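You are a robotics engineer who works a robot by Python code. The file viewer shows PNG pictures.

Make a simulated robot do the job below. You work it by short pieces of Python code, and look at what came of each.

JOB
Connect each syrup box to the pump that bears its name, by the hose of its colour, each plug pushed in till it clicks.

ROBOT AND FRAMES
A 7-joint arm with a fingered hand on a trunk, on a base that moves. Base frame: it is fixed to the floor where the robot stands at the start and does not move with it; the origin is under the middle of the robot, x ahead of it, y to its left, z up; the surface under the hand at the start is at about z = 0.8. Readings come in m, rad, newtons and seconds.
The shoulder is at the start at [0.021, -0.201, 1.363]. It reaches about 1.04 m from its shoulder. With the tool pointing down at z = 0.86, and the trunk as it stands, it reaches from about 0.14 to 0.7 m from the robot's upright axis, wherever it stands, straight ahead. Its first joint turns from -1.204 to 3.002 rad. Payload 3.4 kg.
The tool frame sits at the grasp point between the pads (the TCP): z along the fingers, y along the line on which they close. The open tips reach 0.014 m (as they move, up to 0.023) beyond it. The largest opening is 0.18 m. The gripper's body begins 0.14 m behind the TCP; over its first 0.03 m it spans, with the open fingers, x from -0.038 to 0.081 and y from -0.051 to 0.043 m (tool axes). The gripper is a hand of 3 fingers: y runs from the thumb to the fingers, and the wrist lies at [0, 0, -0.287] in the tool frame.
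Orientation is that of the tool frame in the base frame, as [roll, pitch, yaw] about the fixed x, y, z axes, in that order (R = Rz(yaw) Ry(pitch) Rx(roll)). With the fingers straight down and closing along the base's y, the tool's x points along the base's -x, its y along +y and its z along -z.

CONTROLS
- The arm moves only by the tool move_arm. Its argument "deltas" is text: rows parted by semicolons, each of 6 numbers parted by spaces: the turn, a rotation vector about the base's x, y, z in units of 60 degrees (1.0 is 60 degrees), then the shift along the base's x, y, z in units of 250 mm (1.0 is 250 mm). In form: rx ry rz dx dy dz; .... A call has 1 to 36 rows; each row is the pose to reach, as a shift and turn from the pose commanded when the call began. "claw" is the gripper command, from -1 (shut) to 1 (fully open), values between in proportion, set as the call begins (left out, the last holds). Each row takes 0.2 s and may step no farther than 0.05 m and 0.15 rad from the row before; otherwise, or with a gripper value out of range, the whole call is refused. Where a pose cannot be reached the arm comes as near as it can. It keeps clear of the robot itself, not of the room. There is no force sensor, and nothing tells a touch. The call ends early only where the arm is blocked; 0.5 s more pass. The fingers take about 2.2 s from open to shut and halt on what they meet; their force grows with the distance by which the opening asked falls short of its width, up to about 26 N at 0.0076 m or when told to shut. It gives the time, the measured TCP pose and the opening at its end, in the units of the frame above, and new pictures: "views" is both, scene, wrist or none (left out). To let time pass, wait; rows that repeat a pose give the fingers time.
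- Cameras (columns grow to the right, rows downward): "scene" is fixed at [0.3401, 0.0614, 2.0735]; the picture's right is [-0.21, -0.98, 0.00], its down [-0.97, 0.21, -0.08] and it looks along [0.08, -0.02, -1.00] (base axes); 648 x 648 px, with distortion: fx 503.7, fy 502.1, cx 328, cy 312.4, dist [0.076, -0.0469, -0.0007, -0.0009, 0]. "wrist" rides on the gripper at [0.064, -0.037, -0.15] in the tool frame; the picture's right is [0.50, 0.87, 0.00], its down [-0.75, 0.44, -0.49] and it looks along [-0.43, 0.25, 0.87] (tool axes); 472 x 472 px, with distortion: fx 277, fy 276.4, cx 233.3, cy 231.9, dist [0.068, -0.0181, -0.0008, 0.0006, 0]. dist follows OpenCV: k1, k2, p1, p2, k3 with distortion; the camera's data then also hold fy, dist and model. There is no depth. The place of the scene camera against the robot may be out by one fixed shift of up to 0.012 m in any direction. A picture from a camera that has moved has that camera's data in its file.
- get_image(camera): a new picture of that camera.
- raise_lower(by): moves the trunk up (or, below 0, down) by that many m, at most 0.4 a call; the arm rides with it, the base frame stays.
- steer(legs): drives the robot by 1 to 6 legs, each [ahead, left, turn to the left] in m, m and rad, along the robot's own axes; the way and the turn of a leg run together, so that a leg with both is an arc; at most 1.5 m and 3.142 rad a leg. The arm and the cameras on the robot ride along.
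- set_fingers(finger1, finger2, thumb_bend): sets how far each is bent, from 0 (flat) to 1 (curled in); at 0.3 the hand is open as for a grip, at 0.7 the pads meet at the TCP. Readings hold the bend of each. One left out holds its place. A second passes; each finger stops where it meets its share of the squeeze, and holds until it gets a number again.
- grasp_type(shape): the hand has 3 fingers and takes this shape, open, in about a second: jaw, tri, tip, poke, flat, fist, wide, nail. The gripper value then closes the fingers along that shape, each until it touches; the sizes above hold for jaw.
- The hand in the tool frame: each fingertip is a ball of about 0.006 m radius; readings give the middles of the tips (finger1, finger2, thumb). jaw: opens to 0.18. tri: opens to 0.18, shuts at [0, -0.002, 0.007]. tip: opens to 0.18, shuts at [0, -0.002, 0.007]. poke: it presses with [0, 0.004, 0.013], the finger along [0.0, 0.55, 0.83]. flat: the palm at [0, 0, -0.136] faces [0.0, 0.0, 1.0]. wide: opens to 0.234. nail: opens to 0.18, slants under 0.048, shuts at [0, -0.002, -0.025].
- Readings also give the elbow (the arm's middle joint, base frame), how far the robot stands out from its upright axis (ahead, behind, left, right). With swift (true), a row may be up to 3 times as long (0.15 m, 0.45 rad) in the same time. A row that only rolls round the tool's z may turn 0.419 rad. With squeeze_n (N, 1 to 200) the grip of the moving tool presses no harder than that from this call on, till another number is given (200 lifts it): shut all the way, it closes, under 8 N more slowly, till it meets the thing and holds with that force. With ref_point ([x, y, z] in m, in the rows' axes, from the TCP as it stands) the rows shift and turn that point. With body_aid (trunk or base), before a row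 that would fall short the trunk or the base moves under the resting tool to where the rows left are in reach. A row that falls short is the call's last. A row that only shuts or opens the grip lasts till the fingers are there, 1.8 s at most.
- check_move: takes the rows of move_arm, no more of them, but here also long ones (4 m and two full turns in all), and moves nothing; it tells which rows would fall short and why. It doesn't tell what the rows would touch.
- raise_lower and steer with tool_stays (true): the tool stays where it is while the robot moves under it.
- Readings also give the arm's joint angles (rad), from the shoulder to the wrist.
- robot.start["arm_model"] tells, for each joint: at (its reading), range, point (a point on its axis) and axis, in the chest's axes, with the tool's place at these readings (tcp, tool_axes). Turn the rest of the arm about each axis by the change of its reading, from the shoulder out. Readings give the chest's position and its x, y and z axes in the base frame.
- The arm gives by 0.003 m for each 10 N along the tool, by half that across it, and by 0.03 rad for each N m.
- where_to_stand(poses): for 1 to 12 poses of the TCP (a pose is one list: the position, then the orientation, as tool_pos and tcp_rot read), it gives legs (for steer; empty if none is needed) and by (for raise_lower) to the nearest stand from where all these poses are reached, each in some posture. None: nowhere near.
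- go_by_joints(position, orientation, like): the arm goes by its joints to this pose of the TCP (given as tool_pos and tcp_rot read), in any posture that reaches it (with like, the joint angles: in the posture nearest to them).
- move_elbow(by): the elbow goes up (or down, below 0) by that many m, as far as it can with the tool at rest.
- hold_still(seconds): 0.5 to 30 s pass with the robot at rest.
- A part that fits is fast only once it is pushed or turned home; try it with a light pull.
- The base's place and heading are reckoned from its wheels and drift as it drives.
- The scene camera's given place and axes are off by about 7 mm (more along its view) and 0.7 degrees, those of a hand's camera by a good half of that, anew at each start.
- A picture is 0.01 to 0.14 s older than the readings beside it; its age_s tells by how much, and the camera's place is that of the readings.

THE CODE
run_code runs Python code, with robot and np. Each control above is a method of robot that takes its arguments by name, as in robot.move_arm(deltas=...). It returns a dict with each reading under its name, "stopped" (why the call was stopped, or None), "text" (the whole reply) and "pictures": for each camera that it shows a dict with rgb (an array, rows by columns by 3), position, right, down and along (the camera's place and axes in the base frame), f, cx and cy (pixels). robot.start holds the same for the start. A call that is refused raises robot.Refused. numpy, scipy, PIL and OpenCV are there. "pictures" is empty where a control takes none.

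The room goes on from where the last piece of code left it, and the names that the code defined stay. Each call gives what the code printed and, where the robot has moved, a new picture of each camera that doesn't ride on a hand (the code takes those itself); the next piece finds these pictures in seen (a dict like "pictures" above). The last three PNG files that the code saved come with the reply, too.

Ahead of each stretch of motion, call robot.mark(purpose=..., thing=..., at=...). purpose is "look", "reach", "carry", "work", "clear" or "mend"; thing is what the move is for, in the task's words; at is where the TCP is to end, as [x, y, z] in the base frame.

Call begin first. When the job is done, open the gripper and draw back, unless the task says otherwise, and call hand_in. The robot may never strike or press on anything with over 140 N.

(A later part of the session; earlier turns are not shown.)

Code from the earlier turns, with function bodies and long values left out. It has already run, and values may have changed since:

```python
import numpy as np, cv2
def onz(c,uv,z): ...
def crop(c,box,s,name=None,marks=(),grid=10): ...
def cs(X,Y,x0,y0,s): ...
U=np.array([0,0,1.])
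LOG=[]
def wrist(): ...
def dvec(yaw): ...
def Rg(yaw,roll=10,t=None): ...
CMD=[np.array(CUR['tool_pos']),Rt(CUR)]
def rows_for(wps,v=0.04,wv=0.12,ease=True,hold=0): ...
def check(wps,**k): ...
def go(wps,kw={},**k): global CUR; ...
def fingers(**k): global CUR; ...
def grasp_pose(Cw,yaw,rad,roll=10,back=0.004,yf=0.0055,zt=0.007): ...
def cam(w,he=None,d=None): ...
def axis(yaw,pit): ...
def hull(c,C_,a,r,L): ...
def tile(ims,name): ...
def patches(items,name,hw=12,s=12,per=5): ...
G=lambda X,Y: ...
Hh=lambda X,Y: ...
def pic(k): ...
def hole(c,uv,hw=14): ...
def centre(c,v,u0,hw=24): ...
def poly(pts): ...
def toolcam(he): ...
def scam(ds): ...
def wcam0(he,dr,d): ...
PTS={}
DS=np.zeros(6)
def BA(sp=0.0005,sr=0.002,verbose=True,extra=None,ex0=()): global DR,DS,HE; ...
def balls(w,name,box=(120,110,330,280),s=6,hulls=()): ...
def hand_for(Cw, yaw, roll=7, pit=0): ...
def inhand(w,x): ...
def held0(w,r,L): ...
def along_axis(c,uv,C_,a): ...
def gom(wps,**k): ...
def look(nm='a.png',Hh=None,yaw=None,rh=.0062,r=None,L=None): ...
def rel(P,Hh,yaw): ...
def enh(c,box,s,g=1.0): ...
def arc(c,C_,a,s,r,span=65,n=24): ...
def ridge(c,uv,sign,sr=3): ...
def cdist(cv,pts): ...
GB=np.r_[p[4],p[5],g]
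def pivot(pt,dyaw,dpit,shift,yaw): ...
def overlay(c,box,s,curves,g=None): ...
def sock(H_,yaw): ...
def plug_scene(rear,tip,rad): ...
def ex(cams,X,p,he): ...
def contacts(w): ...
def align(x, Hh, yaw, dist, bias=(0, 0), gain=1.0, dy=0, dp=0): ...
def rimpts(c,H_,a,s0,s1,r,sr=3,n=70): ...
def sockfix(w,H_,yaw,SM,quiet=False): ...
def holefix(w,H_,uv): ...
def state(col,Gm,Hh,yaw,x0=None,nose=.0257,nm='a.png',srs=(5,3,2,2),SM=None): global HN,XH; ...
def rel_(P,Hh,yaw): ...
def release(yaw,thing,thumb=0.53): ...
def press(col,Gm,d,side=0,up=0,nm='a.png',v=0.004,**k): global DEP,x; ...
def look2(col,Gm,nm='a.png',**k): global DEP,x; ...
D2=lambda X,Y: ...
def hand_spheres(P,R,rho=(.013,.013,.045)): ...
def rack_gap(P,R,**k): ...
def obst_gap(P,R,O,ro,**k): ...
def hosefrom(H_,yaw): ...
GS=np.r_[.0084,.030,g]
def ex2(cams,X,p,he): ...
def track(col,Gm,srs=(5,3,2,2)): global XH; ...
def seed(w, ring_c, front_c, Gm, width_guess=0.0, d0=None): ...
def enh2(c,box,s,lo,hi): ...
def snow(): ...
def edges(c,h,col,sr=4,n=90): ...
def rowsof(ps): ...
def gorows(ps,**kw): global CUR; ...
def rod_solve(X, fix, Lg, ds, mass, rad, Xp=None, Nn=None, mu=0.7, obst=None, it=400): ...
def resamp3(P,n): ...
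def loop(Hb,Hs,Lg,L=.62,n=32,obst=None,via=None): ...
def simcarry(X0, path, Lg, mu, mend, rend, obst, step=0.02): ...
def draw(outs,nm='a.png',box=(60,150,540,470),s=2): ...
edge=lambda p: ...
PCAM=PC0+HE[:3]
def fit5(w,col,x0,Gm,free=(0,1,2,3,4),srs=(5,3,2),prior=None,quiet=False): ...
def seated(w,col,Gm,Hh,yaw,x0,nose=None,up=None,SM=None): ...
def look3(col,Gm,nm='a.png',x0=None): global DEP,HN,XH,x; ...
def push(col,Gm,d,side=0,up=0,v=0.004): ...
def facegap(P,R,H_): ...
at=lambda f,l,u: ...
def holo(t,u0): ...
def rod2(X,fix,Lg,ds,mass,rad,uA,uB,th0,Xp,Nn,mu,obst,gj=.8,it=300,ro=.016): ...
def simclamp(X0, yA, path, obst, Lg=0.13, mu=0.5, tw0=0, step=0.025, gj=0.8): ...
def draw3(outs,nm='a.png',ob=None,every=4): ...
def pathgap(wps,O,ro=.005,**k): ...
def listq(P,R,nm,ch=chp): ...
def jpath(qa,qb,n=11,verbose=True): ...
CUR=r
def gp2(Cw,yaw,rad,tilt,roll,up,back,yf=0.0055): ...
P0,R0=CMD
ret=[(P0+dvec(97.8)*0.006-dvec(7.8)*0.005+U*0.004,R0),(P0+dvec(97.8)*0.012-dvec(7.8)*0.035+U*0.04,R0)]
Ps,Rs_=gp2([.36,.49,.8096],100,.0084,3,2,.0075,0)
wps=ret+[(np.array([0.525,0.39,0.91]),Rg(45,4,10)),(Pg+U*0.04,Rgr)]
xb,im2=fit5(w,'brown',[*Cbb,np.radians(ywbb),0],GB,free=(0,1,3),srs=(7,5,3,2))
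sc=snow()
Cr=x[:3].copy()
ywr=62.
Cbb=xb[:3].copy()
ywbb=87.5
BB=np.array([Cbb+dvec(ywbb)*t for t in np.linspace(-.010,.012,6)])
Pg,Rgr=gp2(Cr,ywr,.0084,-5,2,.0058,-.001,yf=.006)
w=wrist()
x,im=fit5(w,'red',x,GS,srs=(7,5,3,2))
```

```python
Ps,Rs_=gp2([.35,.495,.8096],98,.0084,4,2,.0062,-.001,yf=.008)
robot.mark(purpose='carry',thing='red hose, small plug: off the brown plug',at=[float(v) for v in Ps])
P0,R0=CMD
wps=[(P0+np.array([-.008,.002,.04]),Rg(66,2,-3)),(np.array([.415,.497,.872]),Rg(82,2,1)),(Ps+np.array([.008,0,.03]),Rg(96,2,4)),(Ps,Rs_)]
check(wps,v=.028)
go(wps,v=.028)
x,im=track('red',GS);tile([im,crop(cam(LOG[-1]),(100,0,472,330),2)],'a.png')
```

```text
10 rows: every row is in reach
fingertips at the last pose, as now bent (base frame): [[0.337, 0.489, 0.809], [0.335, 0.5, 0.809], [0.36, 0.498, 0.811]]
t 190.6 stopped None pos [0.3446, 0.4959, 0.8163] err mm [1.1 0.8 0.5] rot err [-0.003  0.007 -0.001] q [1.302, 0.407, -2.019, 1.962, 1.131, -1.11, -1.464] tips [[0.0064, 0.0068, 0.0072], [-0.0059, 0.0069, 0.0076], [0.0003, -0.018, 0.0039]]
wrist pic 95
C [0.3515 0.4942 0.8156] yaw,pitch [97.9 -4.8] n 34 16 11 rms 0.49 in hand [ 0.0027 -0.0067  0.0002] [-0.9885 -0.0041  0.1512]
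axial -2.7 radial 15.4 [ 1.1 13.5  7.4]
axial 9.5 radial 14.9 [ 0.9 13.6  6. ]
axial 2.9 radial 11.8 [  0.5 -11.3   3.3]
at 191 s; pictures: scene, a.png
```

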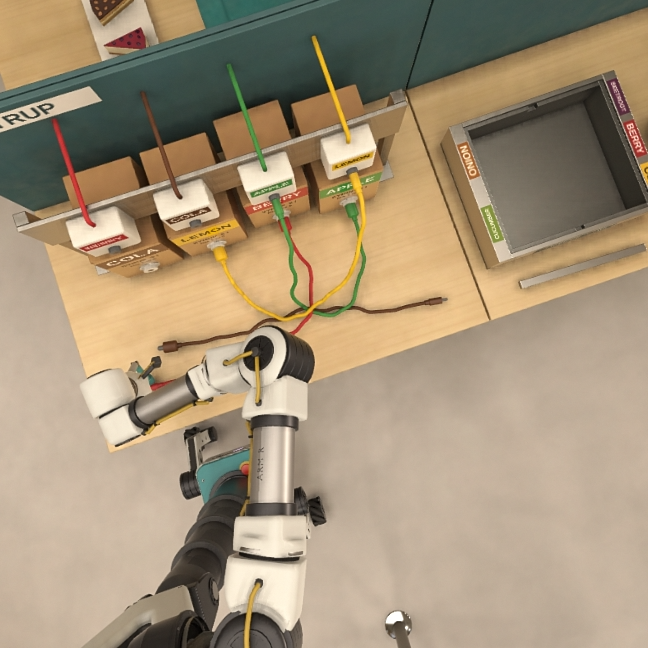

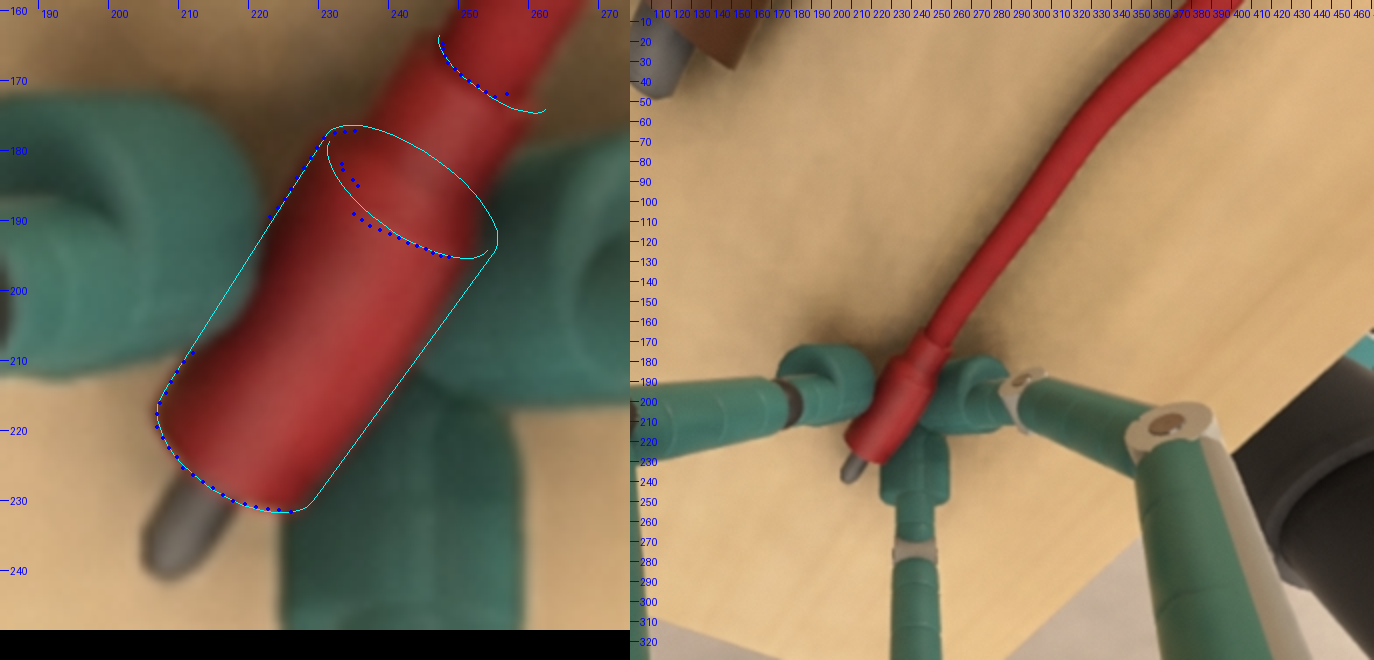

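```python
P0,R0=CMD
robot.mark(purpose='clear',thing='red hose, small plug',at=[float(v) for v in P0+U*.04])
fingers(finger1=0.67,finger2=0.675,thumb_bend=0.53)
Pg,Rgr=grasp_pose(Cbb,ywbb,.0134,roll=7,back=0.005,yf=0.005,zt=0.008)
robot.mark(purpose='reach',thing='brown hose, big plug',at=[float(v) for v in Pg])
wps=[(P0+dvec(188)*.002+U*.025,R0),(np.array([.385,.465,.872]),Rg(93,5,16)),(Pg+U*.04,Rgr)]
go(wps,v=.03)
w=wrist()
x,im=fit5(w,'brown',[*Cbb,np.radians(ywbb),0],GB,free=(0,1,3),srs=(7,5,3,2))
tile([im,crop(cam(w),(100,0,472,330),2)],'a.png');print(Pg)
```

```text
t 191.6 None pos [0.3444, 0.4959, 0.8164] bend [0.67, 0.67, 0.53] w 0.0379 tips [[0.0109, 0.0074, 0.0075], [-0.0122, 0.0058, 0.0071], [0.0, -0.0431, 0.0073]]
t 194.2 stopped None pos [0.425, 0.4249, 0.8628] err mm [-0.6 -0.6 -0.6] rot err [ 0.002 -0.004 -0.002] q [1.295, 0.812, -1.866, 1.95, 1.443, -0.761, -1.854] tips [[0.0109, 0.0074, 0.0075], [-0.0123, 0.0061, 0.0068], [0.0, -0.0431, 0.0073]]
wrist pic 96
C [0.4411 0.4336 0.8146] yaw,pitch [87.8  0. ] n 58 10 16 rms 0.5 in hand [ 0.0126 -0.0213  0.0452] [-0.8895  0.0071  0.4568]
[0.4256 0.4255 0.8234]
at 194 s; pictures: scene, a.png
```

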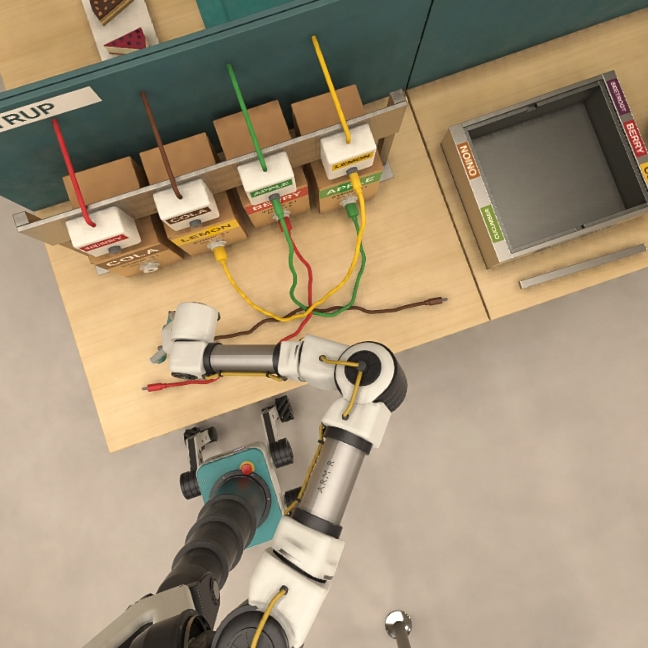

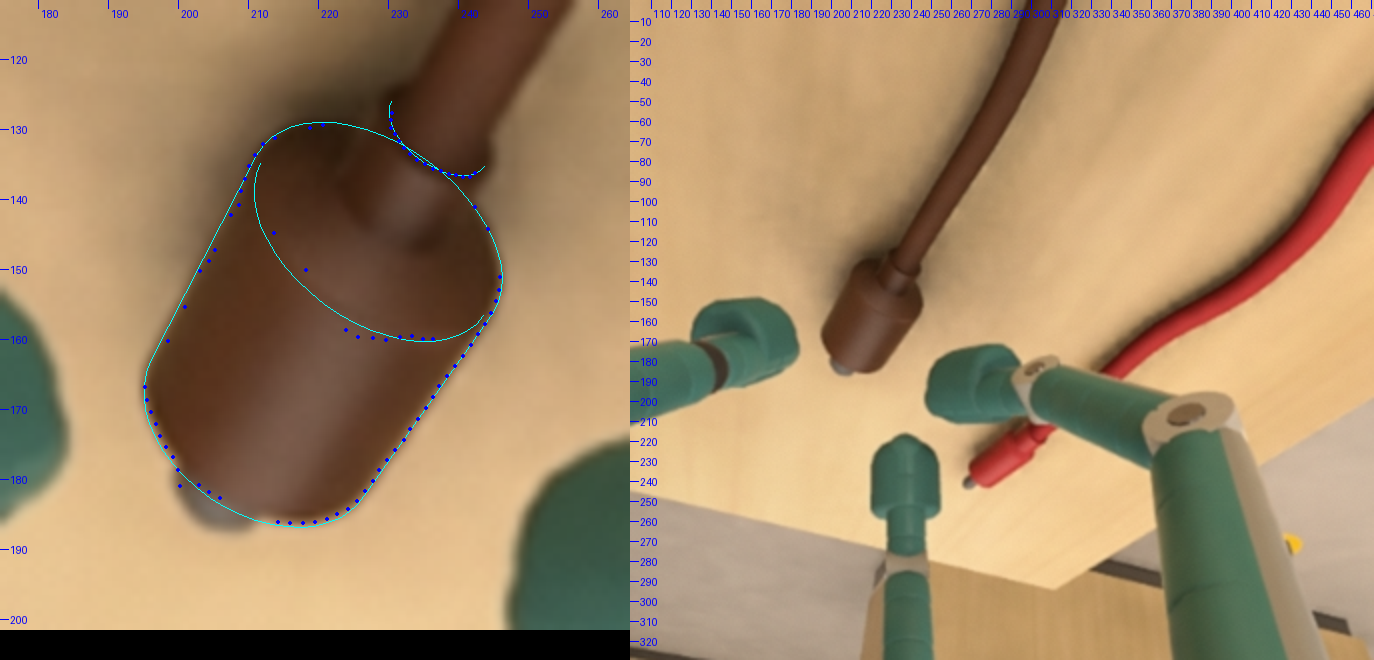

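```python
Cbb=x[:3].copy();ywbb=87.7
Pg,Rgr=grasp_pose(Cbb,ywbb,.0134,roll=7,back=0.0058,yf=0.005,zt=0.0078)
gom([(Pg,Rgr)],v=0.016)
w=wrist()
x,im=fit5(w,'brown',[*Cbb,np.radians(ywbb),0],GB,free=(0,1,3),srs=(5,3,2,2));XH=inhand(w,x);contacts(w)
im.save('a.png')
```

```text
t 196.0 stopped None pos [0.4271, 0.4245, 0.8228] err mm [-0.8 -0.8 -1.1] rot err [0.001 0.002 0.003] q [1.246, 0.771, -1.894, 1.862, 1.447, -0.705, -1.913] tips [[0.0109, 0.0074, 0.0075], [-0.0123, 0.0061, 0.0068], [0.0, -0.0431, 0.0073]]
wrist pic 97
C [0.4425 0.4335 0.8146] yaw,pitch [86.9  0. ] n 46 10 16 rms 0.53 in hand [-0.0057 -0.016   0.01  ] [-0.8915 -0.0175  0.4526]
axial -16.3 radial 23.7 [ 2.1 23.1  4.9]
axial 4.1 radial 22.9 [-3.  22.1 -5. ]
axial -5.8 radial 27.2 [  0.5 -27.2  -0. ]
at 196 s; pictures: scene, a.png
```

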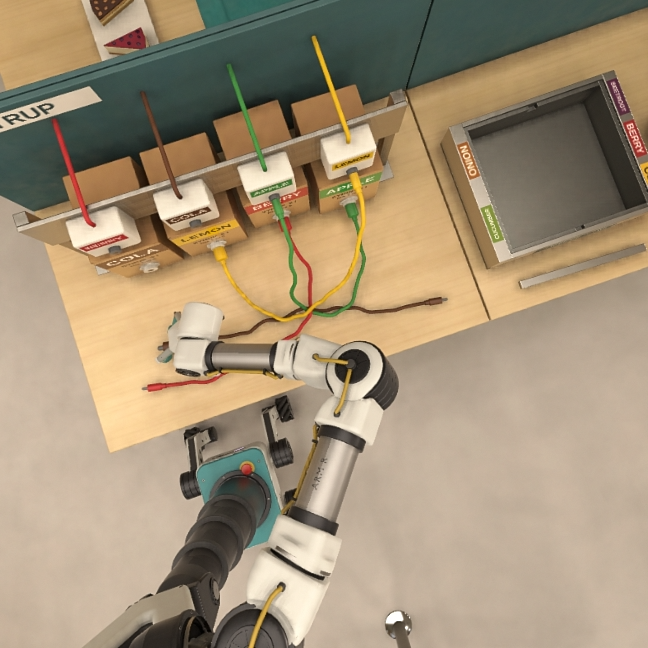

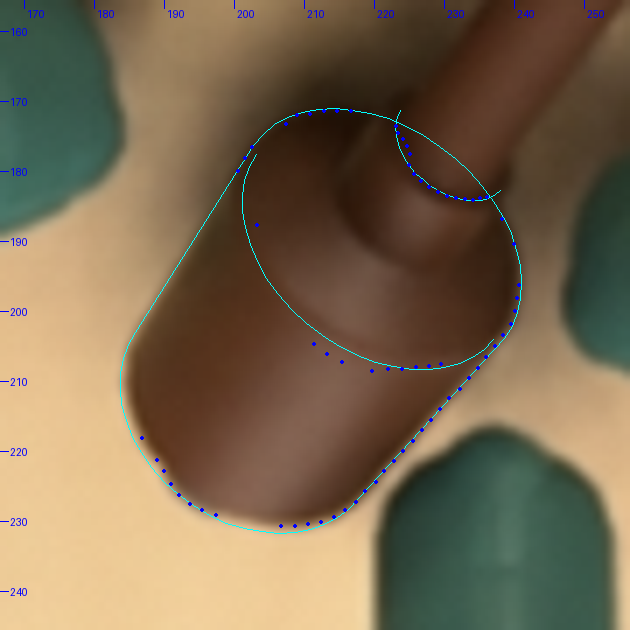

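```python
fingers(finger1=0.695,finger2=0.695,thumb_bend=0.8)
w=wrist();best=None
for dy in(0,-5,-10):
    x0=x.copy();x0[:3]+=dvec(ywbb+90)*.006;x0[3]+=np.radians(dy)
    xx,im=fit5(w,'brown',x0,GB,free=(0,1,3),srs=(7,5,3,2));n=len(edges(cam(w),hull(cam(w),xx[:3],axis(xx[3],xx[4]),*GB[:2]),'brown',1.2))
    if best is None or n>best[0]: best=(n,xx,im)
_,x,im=best;XH=inhand(w,x);contacts(w);Dg=np.linalg.norm(XH[0]-PCAM);print(Dg)
tile([im,crop(cam(w),(150,125,300,275),4)],'a.png')
```

```text
t 197.3 None pos [0.4266, 0.4257, 0.8235] bend [0.68, 0.66, 0.61] w 0.0141 tips [[0.0108, 0.0039, 0.0082], [-0.0116, 0.0086, 0.0094], [0.0004, -0.0221, 0.0052]]
wrist pic 98
C [0.4342 0.4378 0.8146] yaw,pitch [78.2  0. ] n 32 10 16 rms 0.56 in hand [-0.0074 -0.0082  0.0127] [-0.8875 -0.1666  0.4296]
C [0.4342 0.4378 0.8146] yaw,pitch [78.1  0. ] n 31 11 16 rms 0.6 in hand [-0.0074 -0.0082  0.0127] [-0.8873 -0.1688  0.4292]
C [0.4342 0.4378 0.8146] yaw,pitch [78.1  0. ] n 31 11 16 rms 0.59 in hand [-0.0074 -0.0082  0.0127] [-0.8873 -0.1687  0.4292]
axial -20.1 radial 9.6 [0.4 8.7 4.1]
axial -0.5 radial 17.6 [-4.7 16.7 -3.1]
axial -7.8 radial 15.8 [  0.9 -15.3  -4.2]
0.1835316587161573
at 198 s; pictures: scene, a.png
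```

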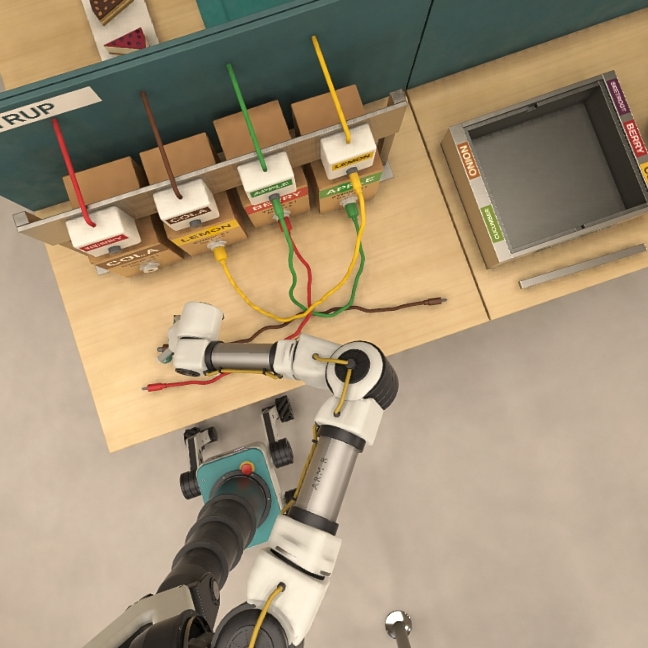

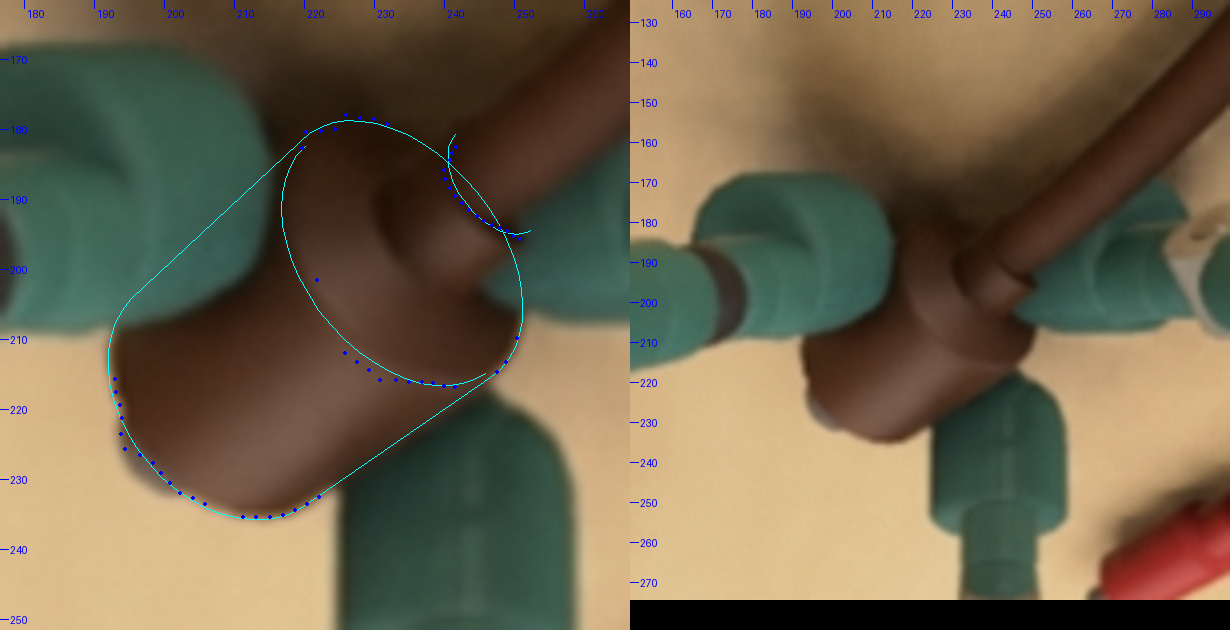

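```python
ch_,ah_=XH;Hh_=PTS['coHole'];yb=8.2
pre=Hh_-dvec(yb)*.050
wps=[hand_for([.445,.44,.85],72),hand_for([.49,.435,.872],42),hand_for([.545,.427,.86],15),hand_for(pre,yb)]
d_,n_=rows_for(wps+[hand_for(Hh_-dvec(yb)*.004,yb+4)],v=.028,wv=.14);t_=robot.check_move(deltas=d_)['text'];print(t_)
assert 'every row is in reach' in t_
robot.mark(purpose='carry',thing='brown hose, big plug to COLA box',at=[float(v) for v in hand_for(Hh_-dvec(yb)*.016,yb)[0]])
go(wps,v=.028,wv=.14)
D0=0.1828
x=state('brown',GB,Hh_,yb);print(np.linalg.norm(XH[0]-PCAM));contacts(LOG[-1])
```

```text
every row is in reach
fingertips at the last pose, as now bent (base frame): [[0.605, 0.441, 0.846], [0.622, 0.453, 0.856], [0.623, 0.419, 0.85]]
t 200.5 stopped None pos [0.5677, 0.4345, 0.8572] err mm [ 0.5  1.4 -0.6] rot err [ 0.004 -0.002  0.004] q [1.047, 0.667, -1.648, 1.803, 0.641, -0.977, -0.332] tips [[0.0113, 0.002, 0.0079], [-0.0095, 0.0092, 0.0086], [0.0001, -0.0229, 0.0046]]
wrist pic 99
C [0.5814 0.4313 0.8482] yaw,pitch [11.2  0.3] n 35 19 16 rms 0.3 in hand [-0.007  -0.0084  0.0126] [-0.8917 -0.1211  0.4362]
socket shift [-0.5  1.   0.2] n 67 rms 0.51
  centre [-49.1   0.   -0.8] nose [-23.4   1.4  -0.7] dyaw,pitch 3.0 0.3 lag [-0.7 -1.3  0.6]
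0.1831929851896285
axial -19.6 radial 9.0 [0.8 8.  3.9]
axial -1.6 radial 18.1 [-4.  17.4 -3.2]
axial -8.0 radial 16.1 [ -0.1 -15.5  -4.4]
at 200 s; pictures: scene, a.png
```

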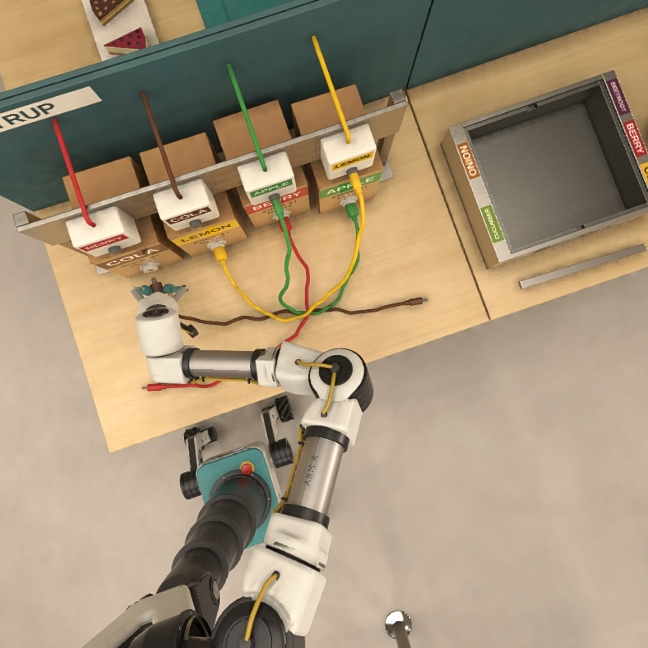

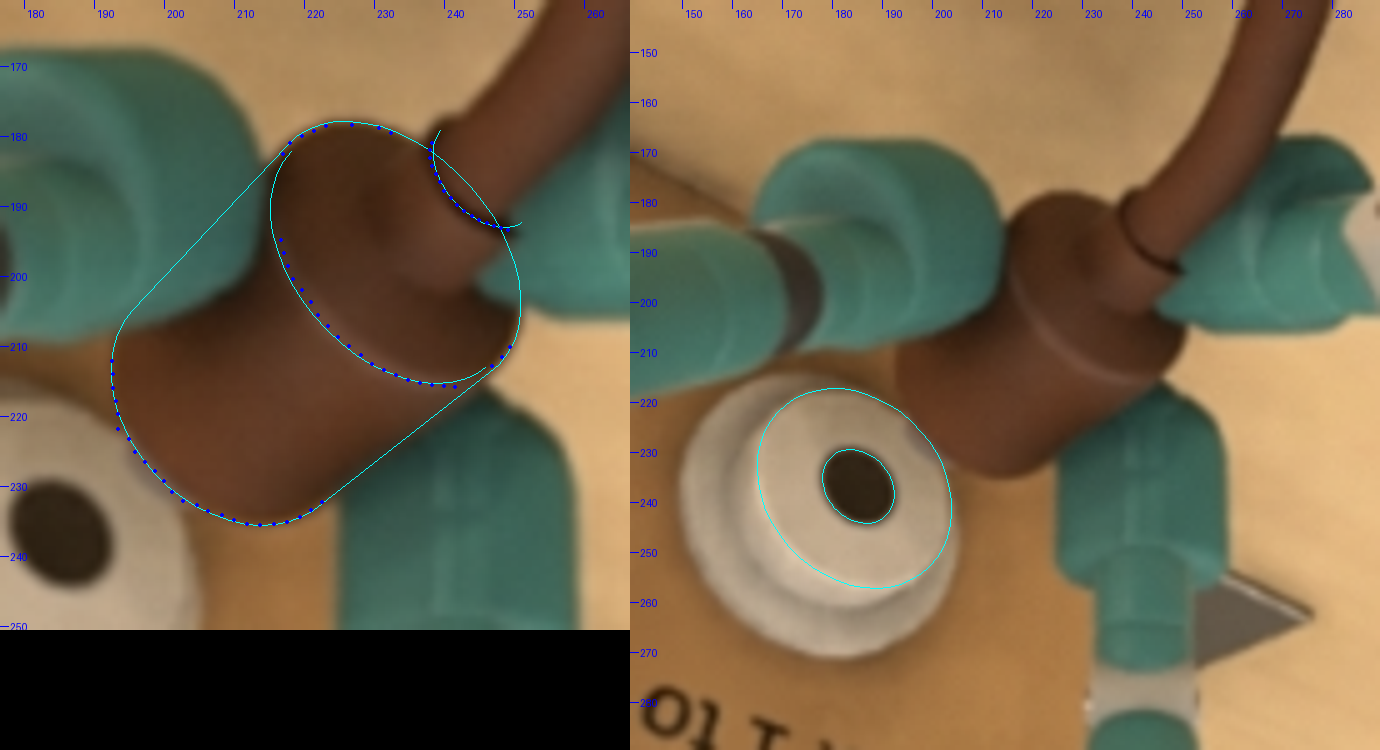

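```python
robot.mark(purpose='work',thing='brown hose plug into COLA box',at=[float(v) for v in np.array(CUR['tool_pos'])+dvec(yb)*.034])
w1=align(x,HN,yb,0.038,bias=(-.0012,0.0011),dp=-0.8,dy=2.0);w2=(w1[0]+dvec(yb)*.015-dvec(yb+90)*.0005,w1[1])
go([w1,w2],v=0.006,ease=True)
D0=None
look3('brown',GB)
```

```text
t 202.1 stopped None pos [0.5908, 0.4365, 0.8604] err mm [-2.7  1.1  0.5] rot err [0.005 0.001 0.004] q [1.077, 0.627, -1.634, 1.719, 0.724, -0.972, -0.382] tips [[0.0113, 0.002, 0.0079], [-0.009, 0.0087, 0.0082], [0.0001, -0.0229, 0.0046]]
wrist pic 100
SEATED [-25.8  -1.7   1. ] dyaw,pit 3.8 -0.1 | free [-26.   -2.1   1.1] 3.2 -0.5 | lag [ 2.5 -1.4 -0.5] bend [0.68, 0.67, 0.6]
axial -19.7 radial 8.8 [0.6 8.3 2.9]
axial -1.9 radial 17.5 [-3.7 16.5 -4.4]
axial -8.8 radial 16.5 [ -0.9 -15.7  -5. ]
at 202 s; pictures: scene, a.png
```

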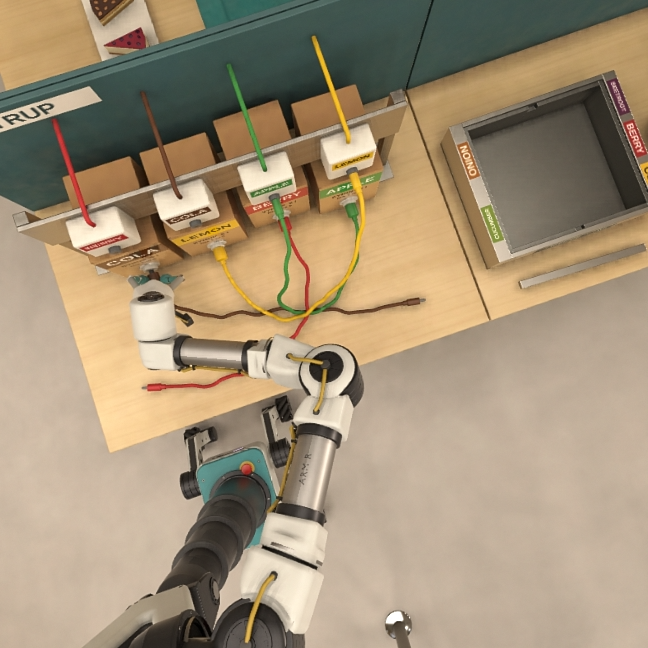

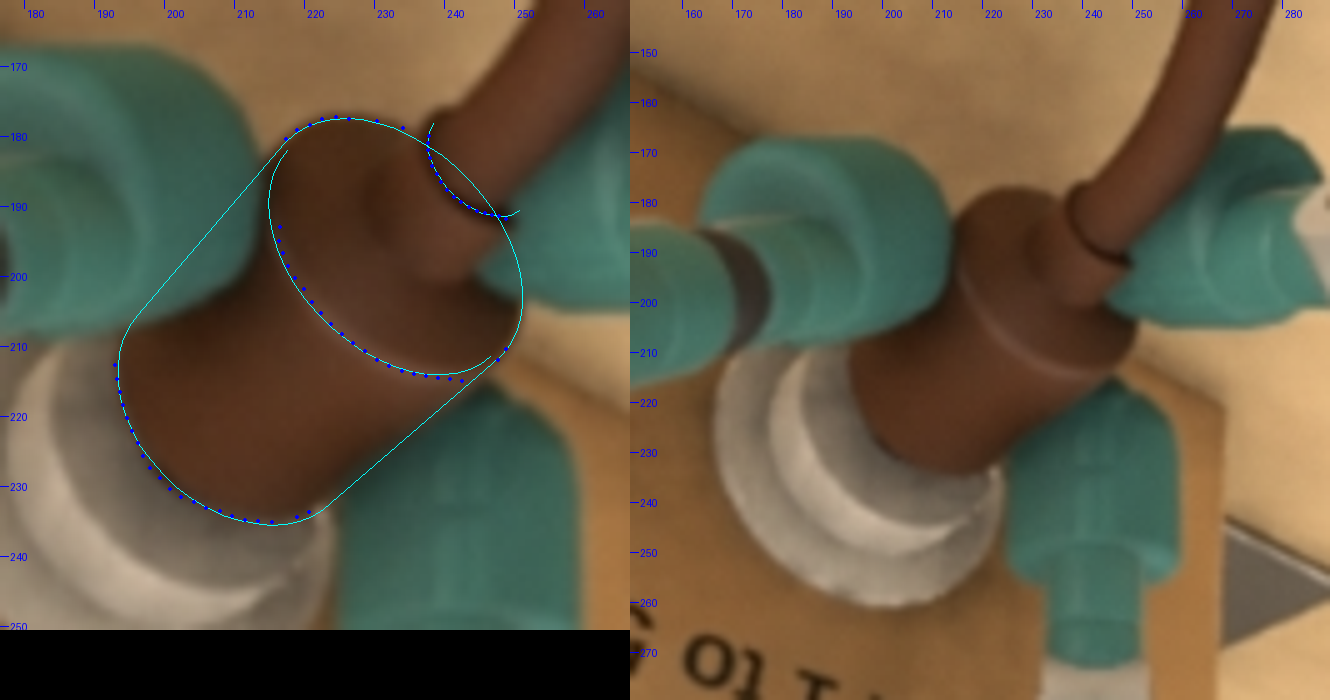

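```python
p1=CMD[0]+dvec(yb)*.001+dvec(yb+90)*.0015
go([(p1,CMD[1]),(p1+dvec(yb)*.012+U*.0008-dvec(yb+90)*.0007,CMD[1])],v=0.004,ease=False,hold=1)
look3('brown',GB)
```

```text
t 203.4 stopped None pos [0.5989, 0.4362, 0.8593] err mm [-7.3 -1.9 -1.4] rot err [-0.001  0.009 -0.   ] q [1.086, 0.606, -1.632, 1.682, 0.752, -0.972, -0.398] tips [[0.0137, 0.0014, 0.0083], [-0.0073, 0.0091, 0.0088], [0.0001, -0.0237, 0.0042]]
wrist pic 101
SEATED [-21.7  -1.9   1. ] dyaw,pit 4.3 -0.1 | free [-19.9  -1.3  -0.6] 3.3 0.6 | lag [7.5 0.8 1.4] bend [0.67, 0.68, 0.6]
axial -18.6 radial 9.6 [1.5 8.2 4.7]
axial -0.0 radial 17.7 [-2.7 17.3 -2.6]
axial -6.2 radial 16.6 [ -0.8 -15.9  -4.6]
at 203 s; pictures: scene, a.png
```

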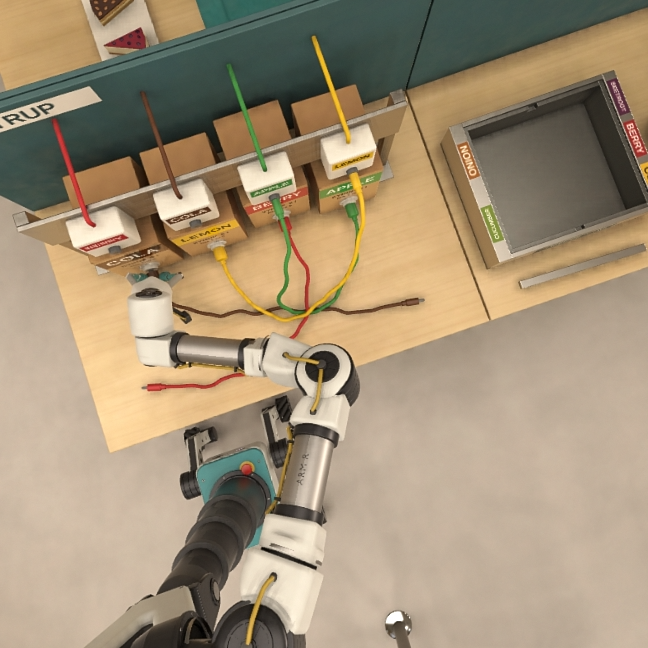

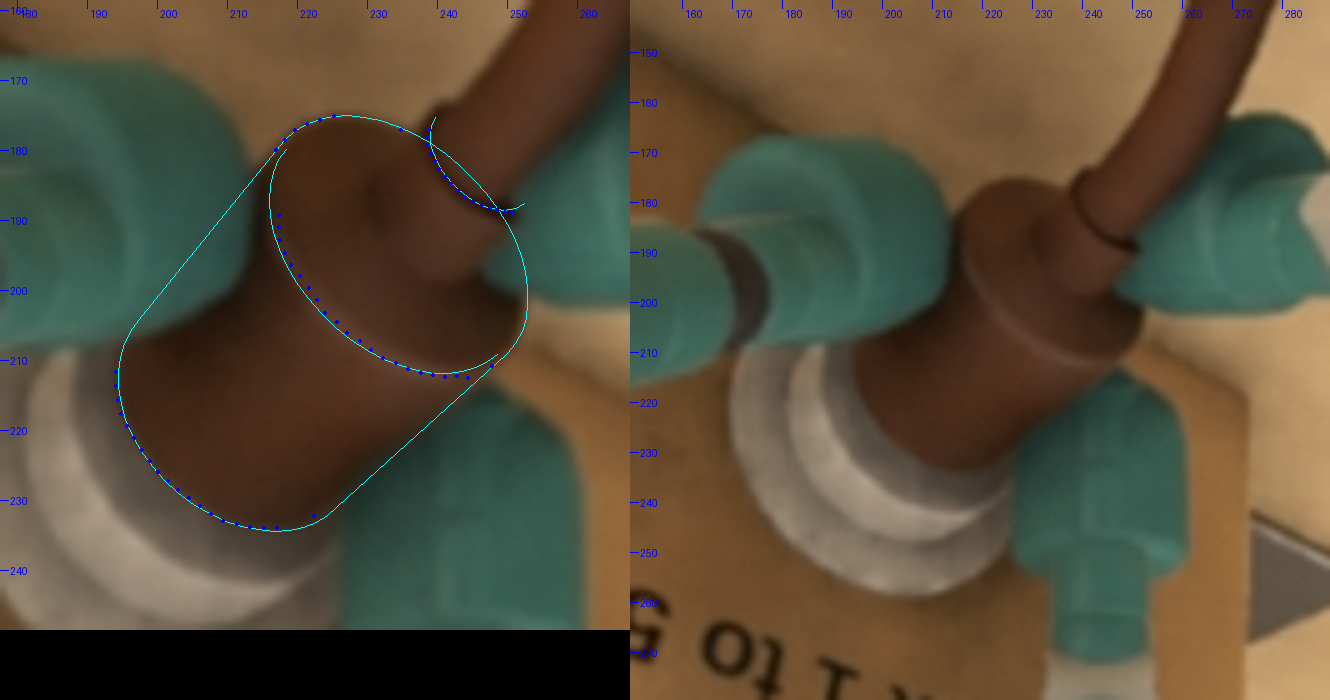

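```python
p1=CMD[0]+dvec(yb)*.001+dvec(yb+90)*.003
go([(p1,CMD[1]),(p1+dvec(yb)*.004,CMD[1])],v=0.003,ease=False,hold=1)
look3('brown',GB)
```

```text
t 204.7 stopped None pos [0.6014, 0.4381, 0.8593] err mm [-9.3 -3.7 -1.4] rot err [-0.004  0.014 -0.009] q [1.1, 0.59, -1.649, 1.66, 0.766, -0.967, -0.393] tips [[0.0171, 0.0012, 0.0084], [-0.0047, 0.0091, 0.0081], [0.0001, -0.0237, 0.0042]]
wrist pic 102
SEATED [-21.1  -1.7   0.5] dyaw,pit 3.7 1.1 | free [-19.8  -1.2  -0.6] 3.1 1.7 | lag [9.8 2.3 1.4] bend [0.66, 0.69, 0.6]
axial -19.5 radial 10.2 [1.6 8.6 5.3]
axial -0.2 radial 18.3 [-2.6 17.9 -2.7]
axial -3.8 radial 16.1 [ -1.  -15.2  -5.2]
at 205 s; pictures: scene, a.png
```

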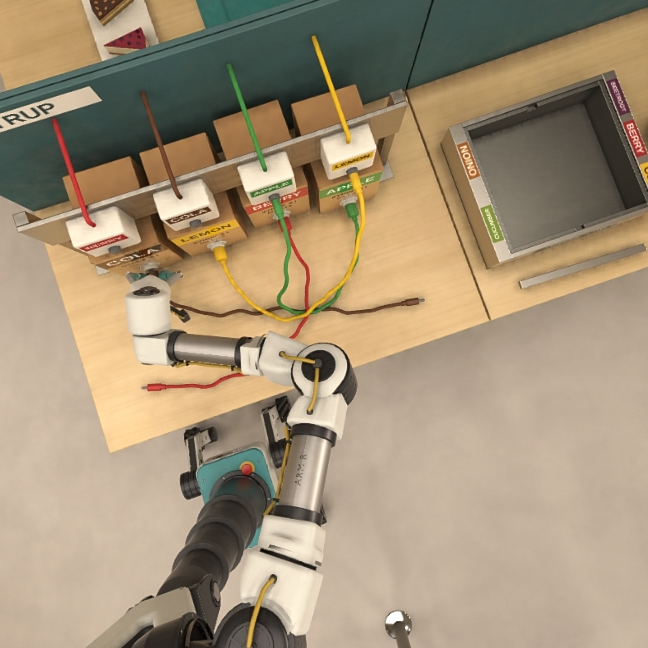

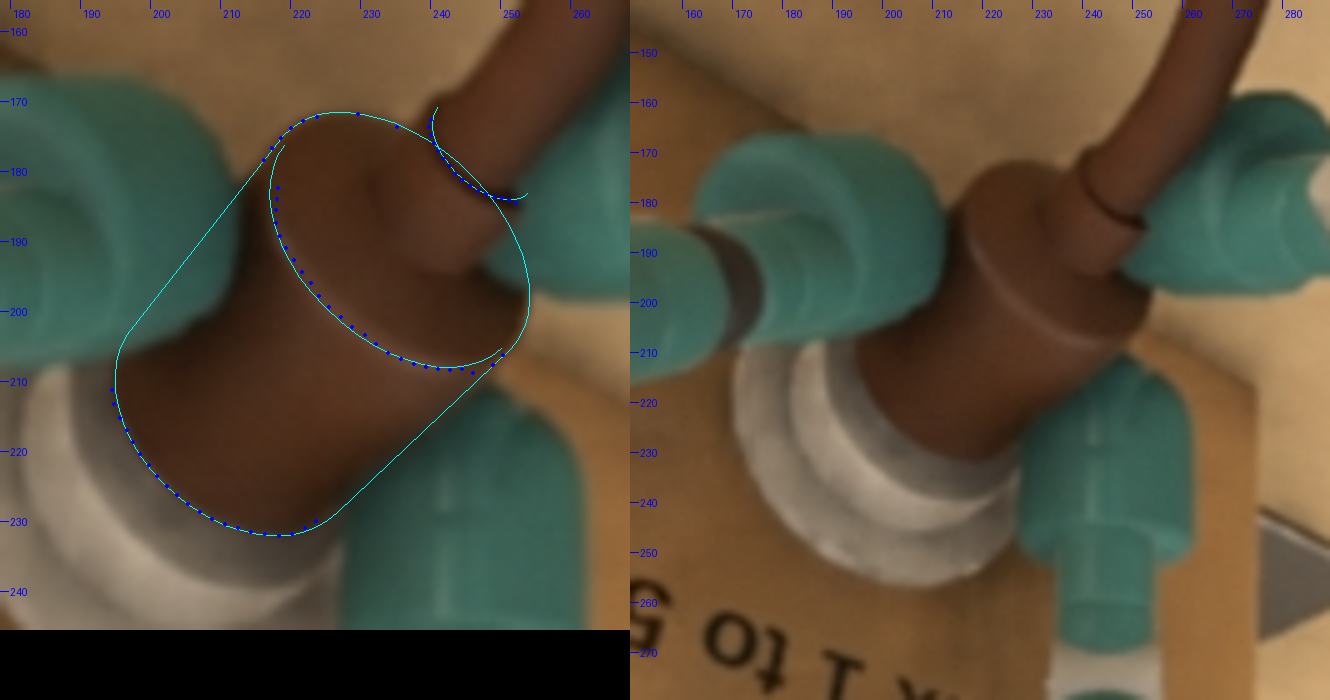

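```python
print({k:v.round(4).tolist() for k,v in PTS.items() if k[:2] in('co','le','be')})
im1=crop(cam(LOG[99]),(0,60,330,472),3,grid=20);im1.save('a.png')
im2=crop(cam(LOG[87]),(0,60,330,472),3,grid=20);im2.save('b.png')
sc=snow();c0=scam(DS);crop(c0,(55,200,260,290),6,'c.png')
```

```text
{'beBR': [0.7201, 0.0281, 0.7995], 'beHole': [0.6954, 0.0995, 0.8487], 'lemLabBL': [0.7042, -0.0249, 1.0809], 'lemLabBR': [0.7149, -0.1089, 1.0811], 'lemLabTR': [0.7157, -0.1093, 1.112], 'lemLabTL': [0.7051, -0.025, 1.1119], 'beBL': [0.6994, 0.1749, 0.7995], 'beLabLB': [0.6976, 0.1736, 0.9267], 'leLabRB': [0.6748, 0.1975, 0.9266], 'leBR': [0.6773, 0.1988, 0.7997], 'leBL': [0.6572, 0.3453, 0.7998], 'coBR': [0.6551, 0.3669, 0.7997], 'coBL': [0.634, 0.5127, 0.7997], 'leLabLB': [0.6542, 0.3413, 0.9267], 'coLabRB': [0.6523, 0.3661, 0.9271], 'coLabLB': [0.6296, 0.5057, 0.9272], 'coHole': [0.6306, 0.4373, 0.8489], 'coPump': [0.6559, 0.2696, 1.0508], 'bePump': [0.6334, 0.4381, 1.0508], 'lePump': [0.7008, -0.0673, 1.0508], 'leHole': [0.6534, 0.2694, 0.8486], 'coPLR': [0.6697, 0.2274, 1.0833]}
at 205 s; pictures: a.png, b.png, c.png
```

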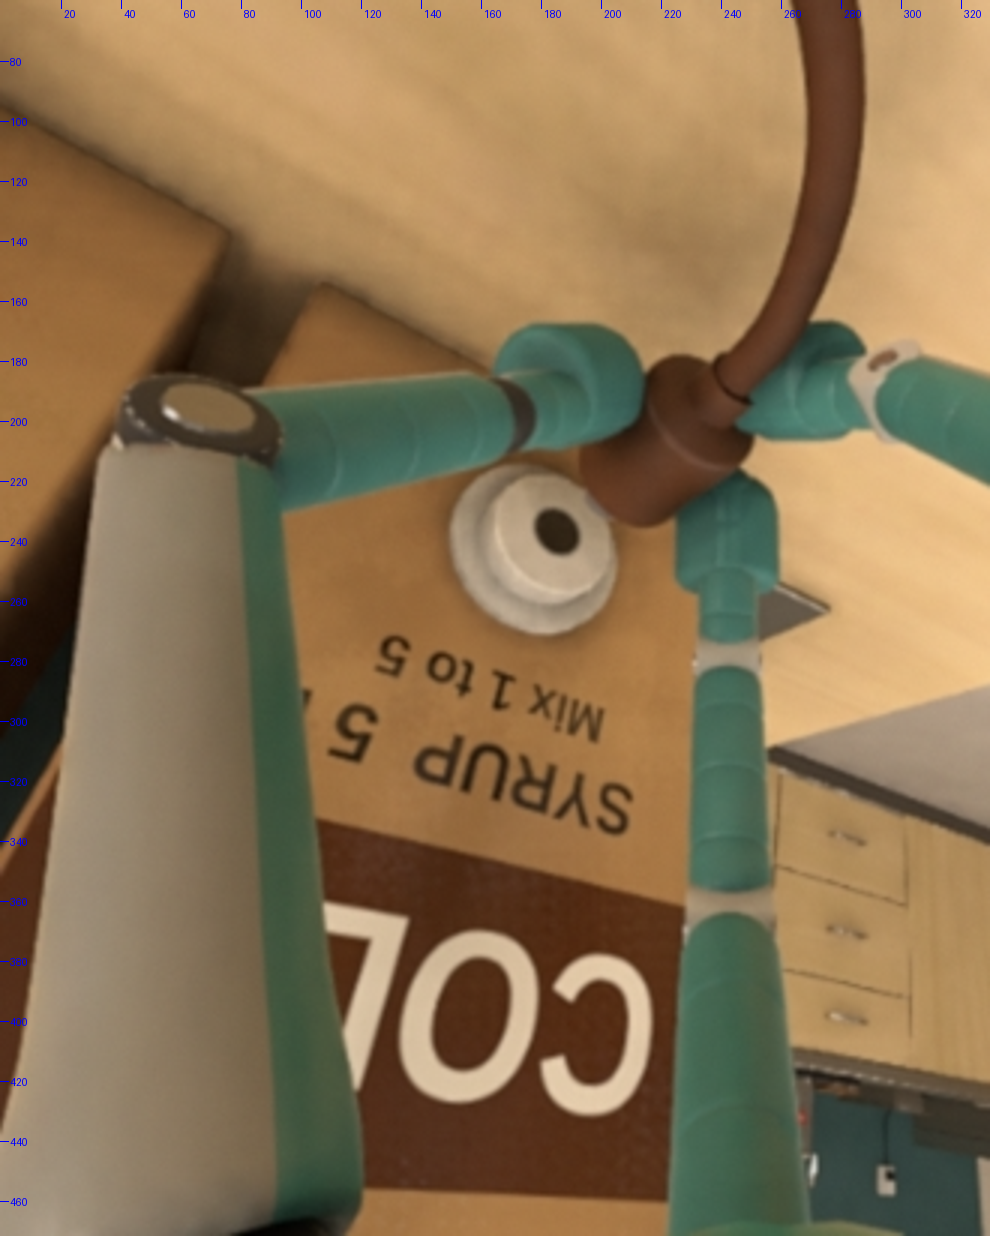

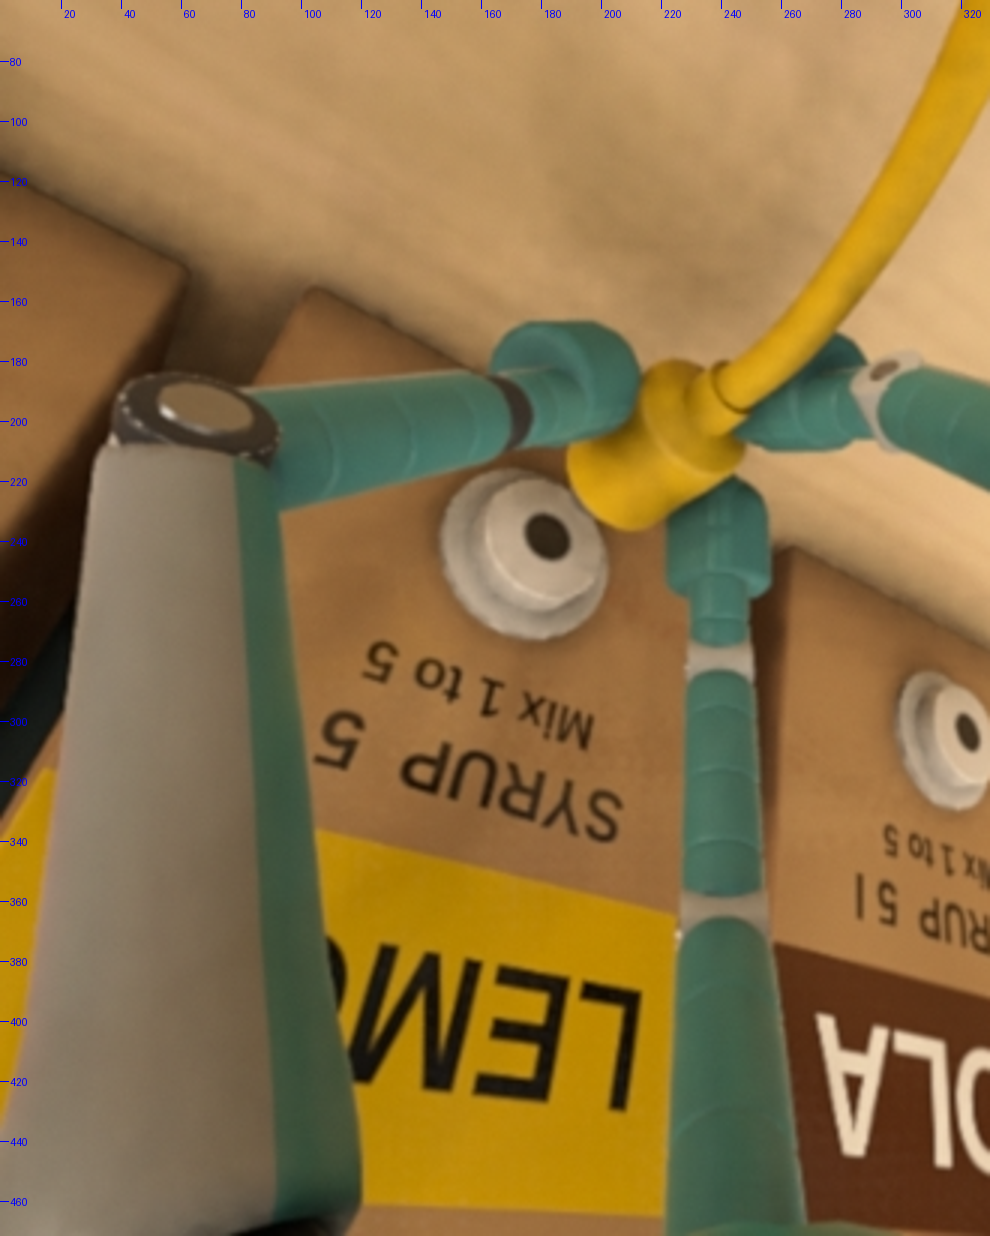

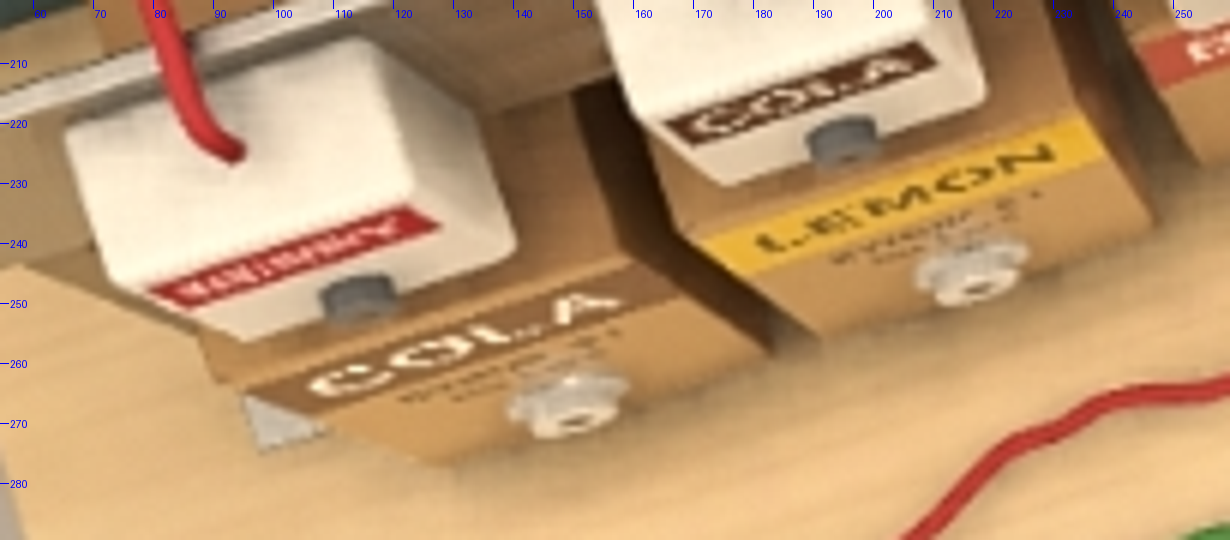

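```python
for i,pp in((99,[(317,818),(687,907)]),(87,[(315,828),(680,915)])):
    A,B_=[onz(cam(LOG[i]),cs(*q,0,60,3),.927) for q in pp];print(i,np.degrees(np.arctan2(A[0]-B_[0],B_[1]-A[1])).round(1))
ns=x[:3]+axis(x[3],x[4])*.0257
go([pivot(ns,-3.0,-2.0,[-0.5,0,0],yb)],v=0.002,wv=0.025,ease=False,hold=1)
look3('brown',GB)
```

```text
99 7.8
87 8.0
t 205.7 stopped None pos [0.6062, 0.4408, 0.8598] err mm [-4.7 -2.2 -1.7] rot err [-0.004  0.004 -0.004] q [1.108, 0.567, -1.639, 1.639, 0.794, -1.004, -0.365] tips [[0.0155, 0.0002, 0.0088], [-0.0049, 0.0078, 0.0084], [0.0001, -0.0237, 0.0042]]
wrist pic 103
SEATED [-16.4  -1.    1.4] dyaw,pit 2.2 -0.9 | free [-14.1  -0.2  -0.7] 1.2 0.1 | lag [4.9 1.5 1.7] bend [0.66, 0.69, 0.6]
axial -17.3 radial 10.3 [2.1 8.4 5.6]
axial 0.8 radial 17.1 [-1.9 16.9 -2.2]
axial -3.9 radial 15.6 [ -1.2 -14.9  -4.4]
at 206 s; pictures: scene, a.png
```

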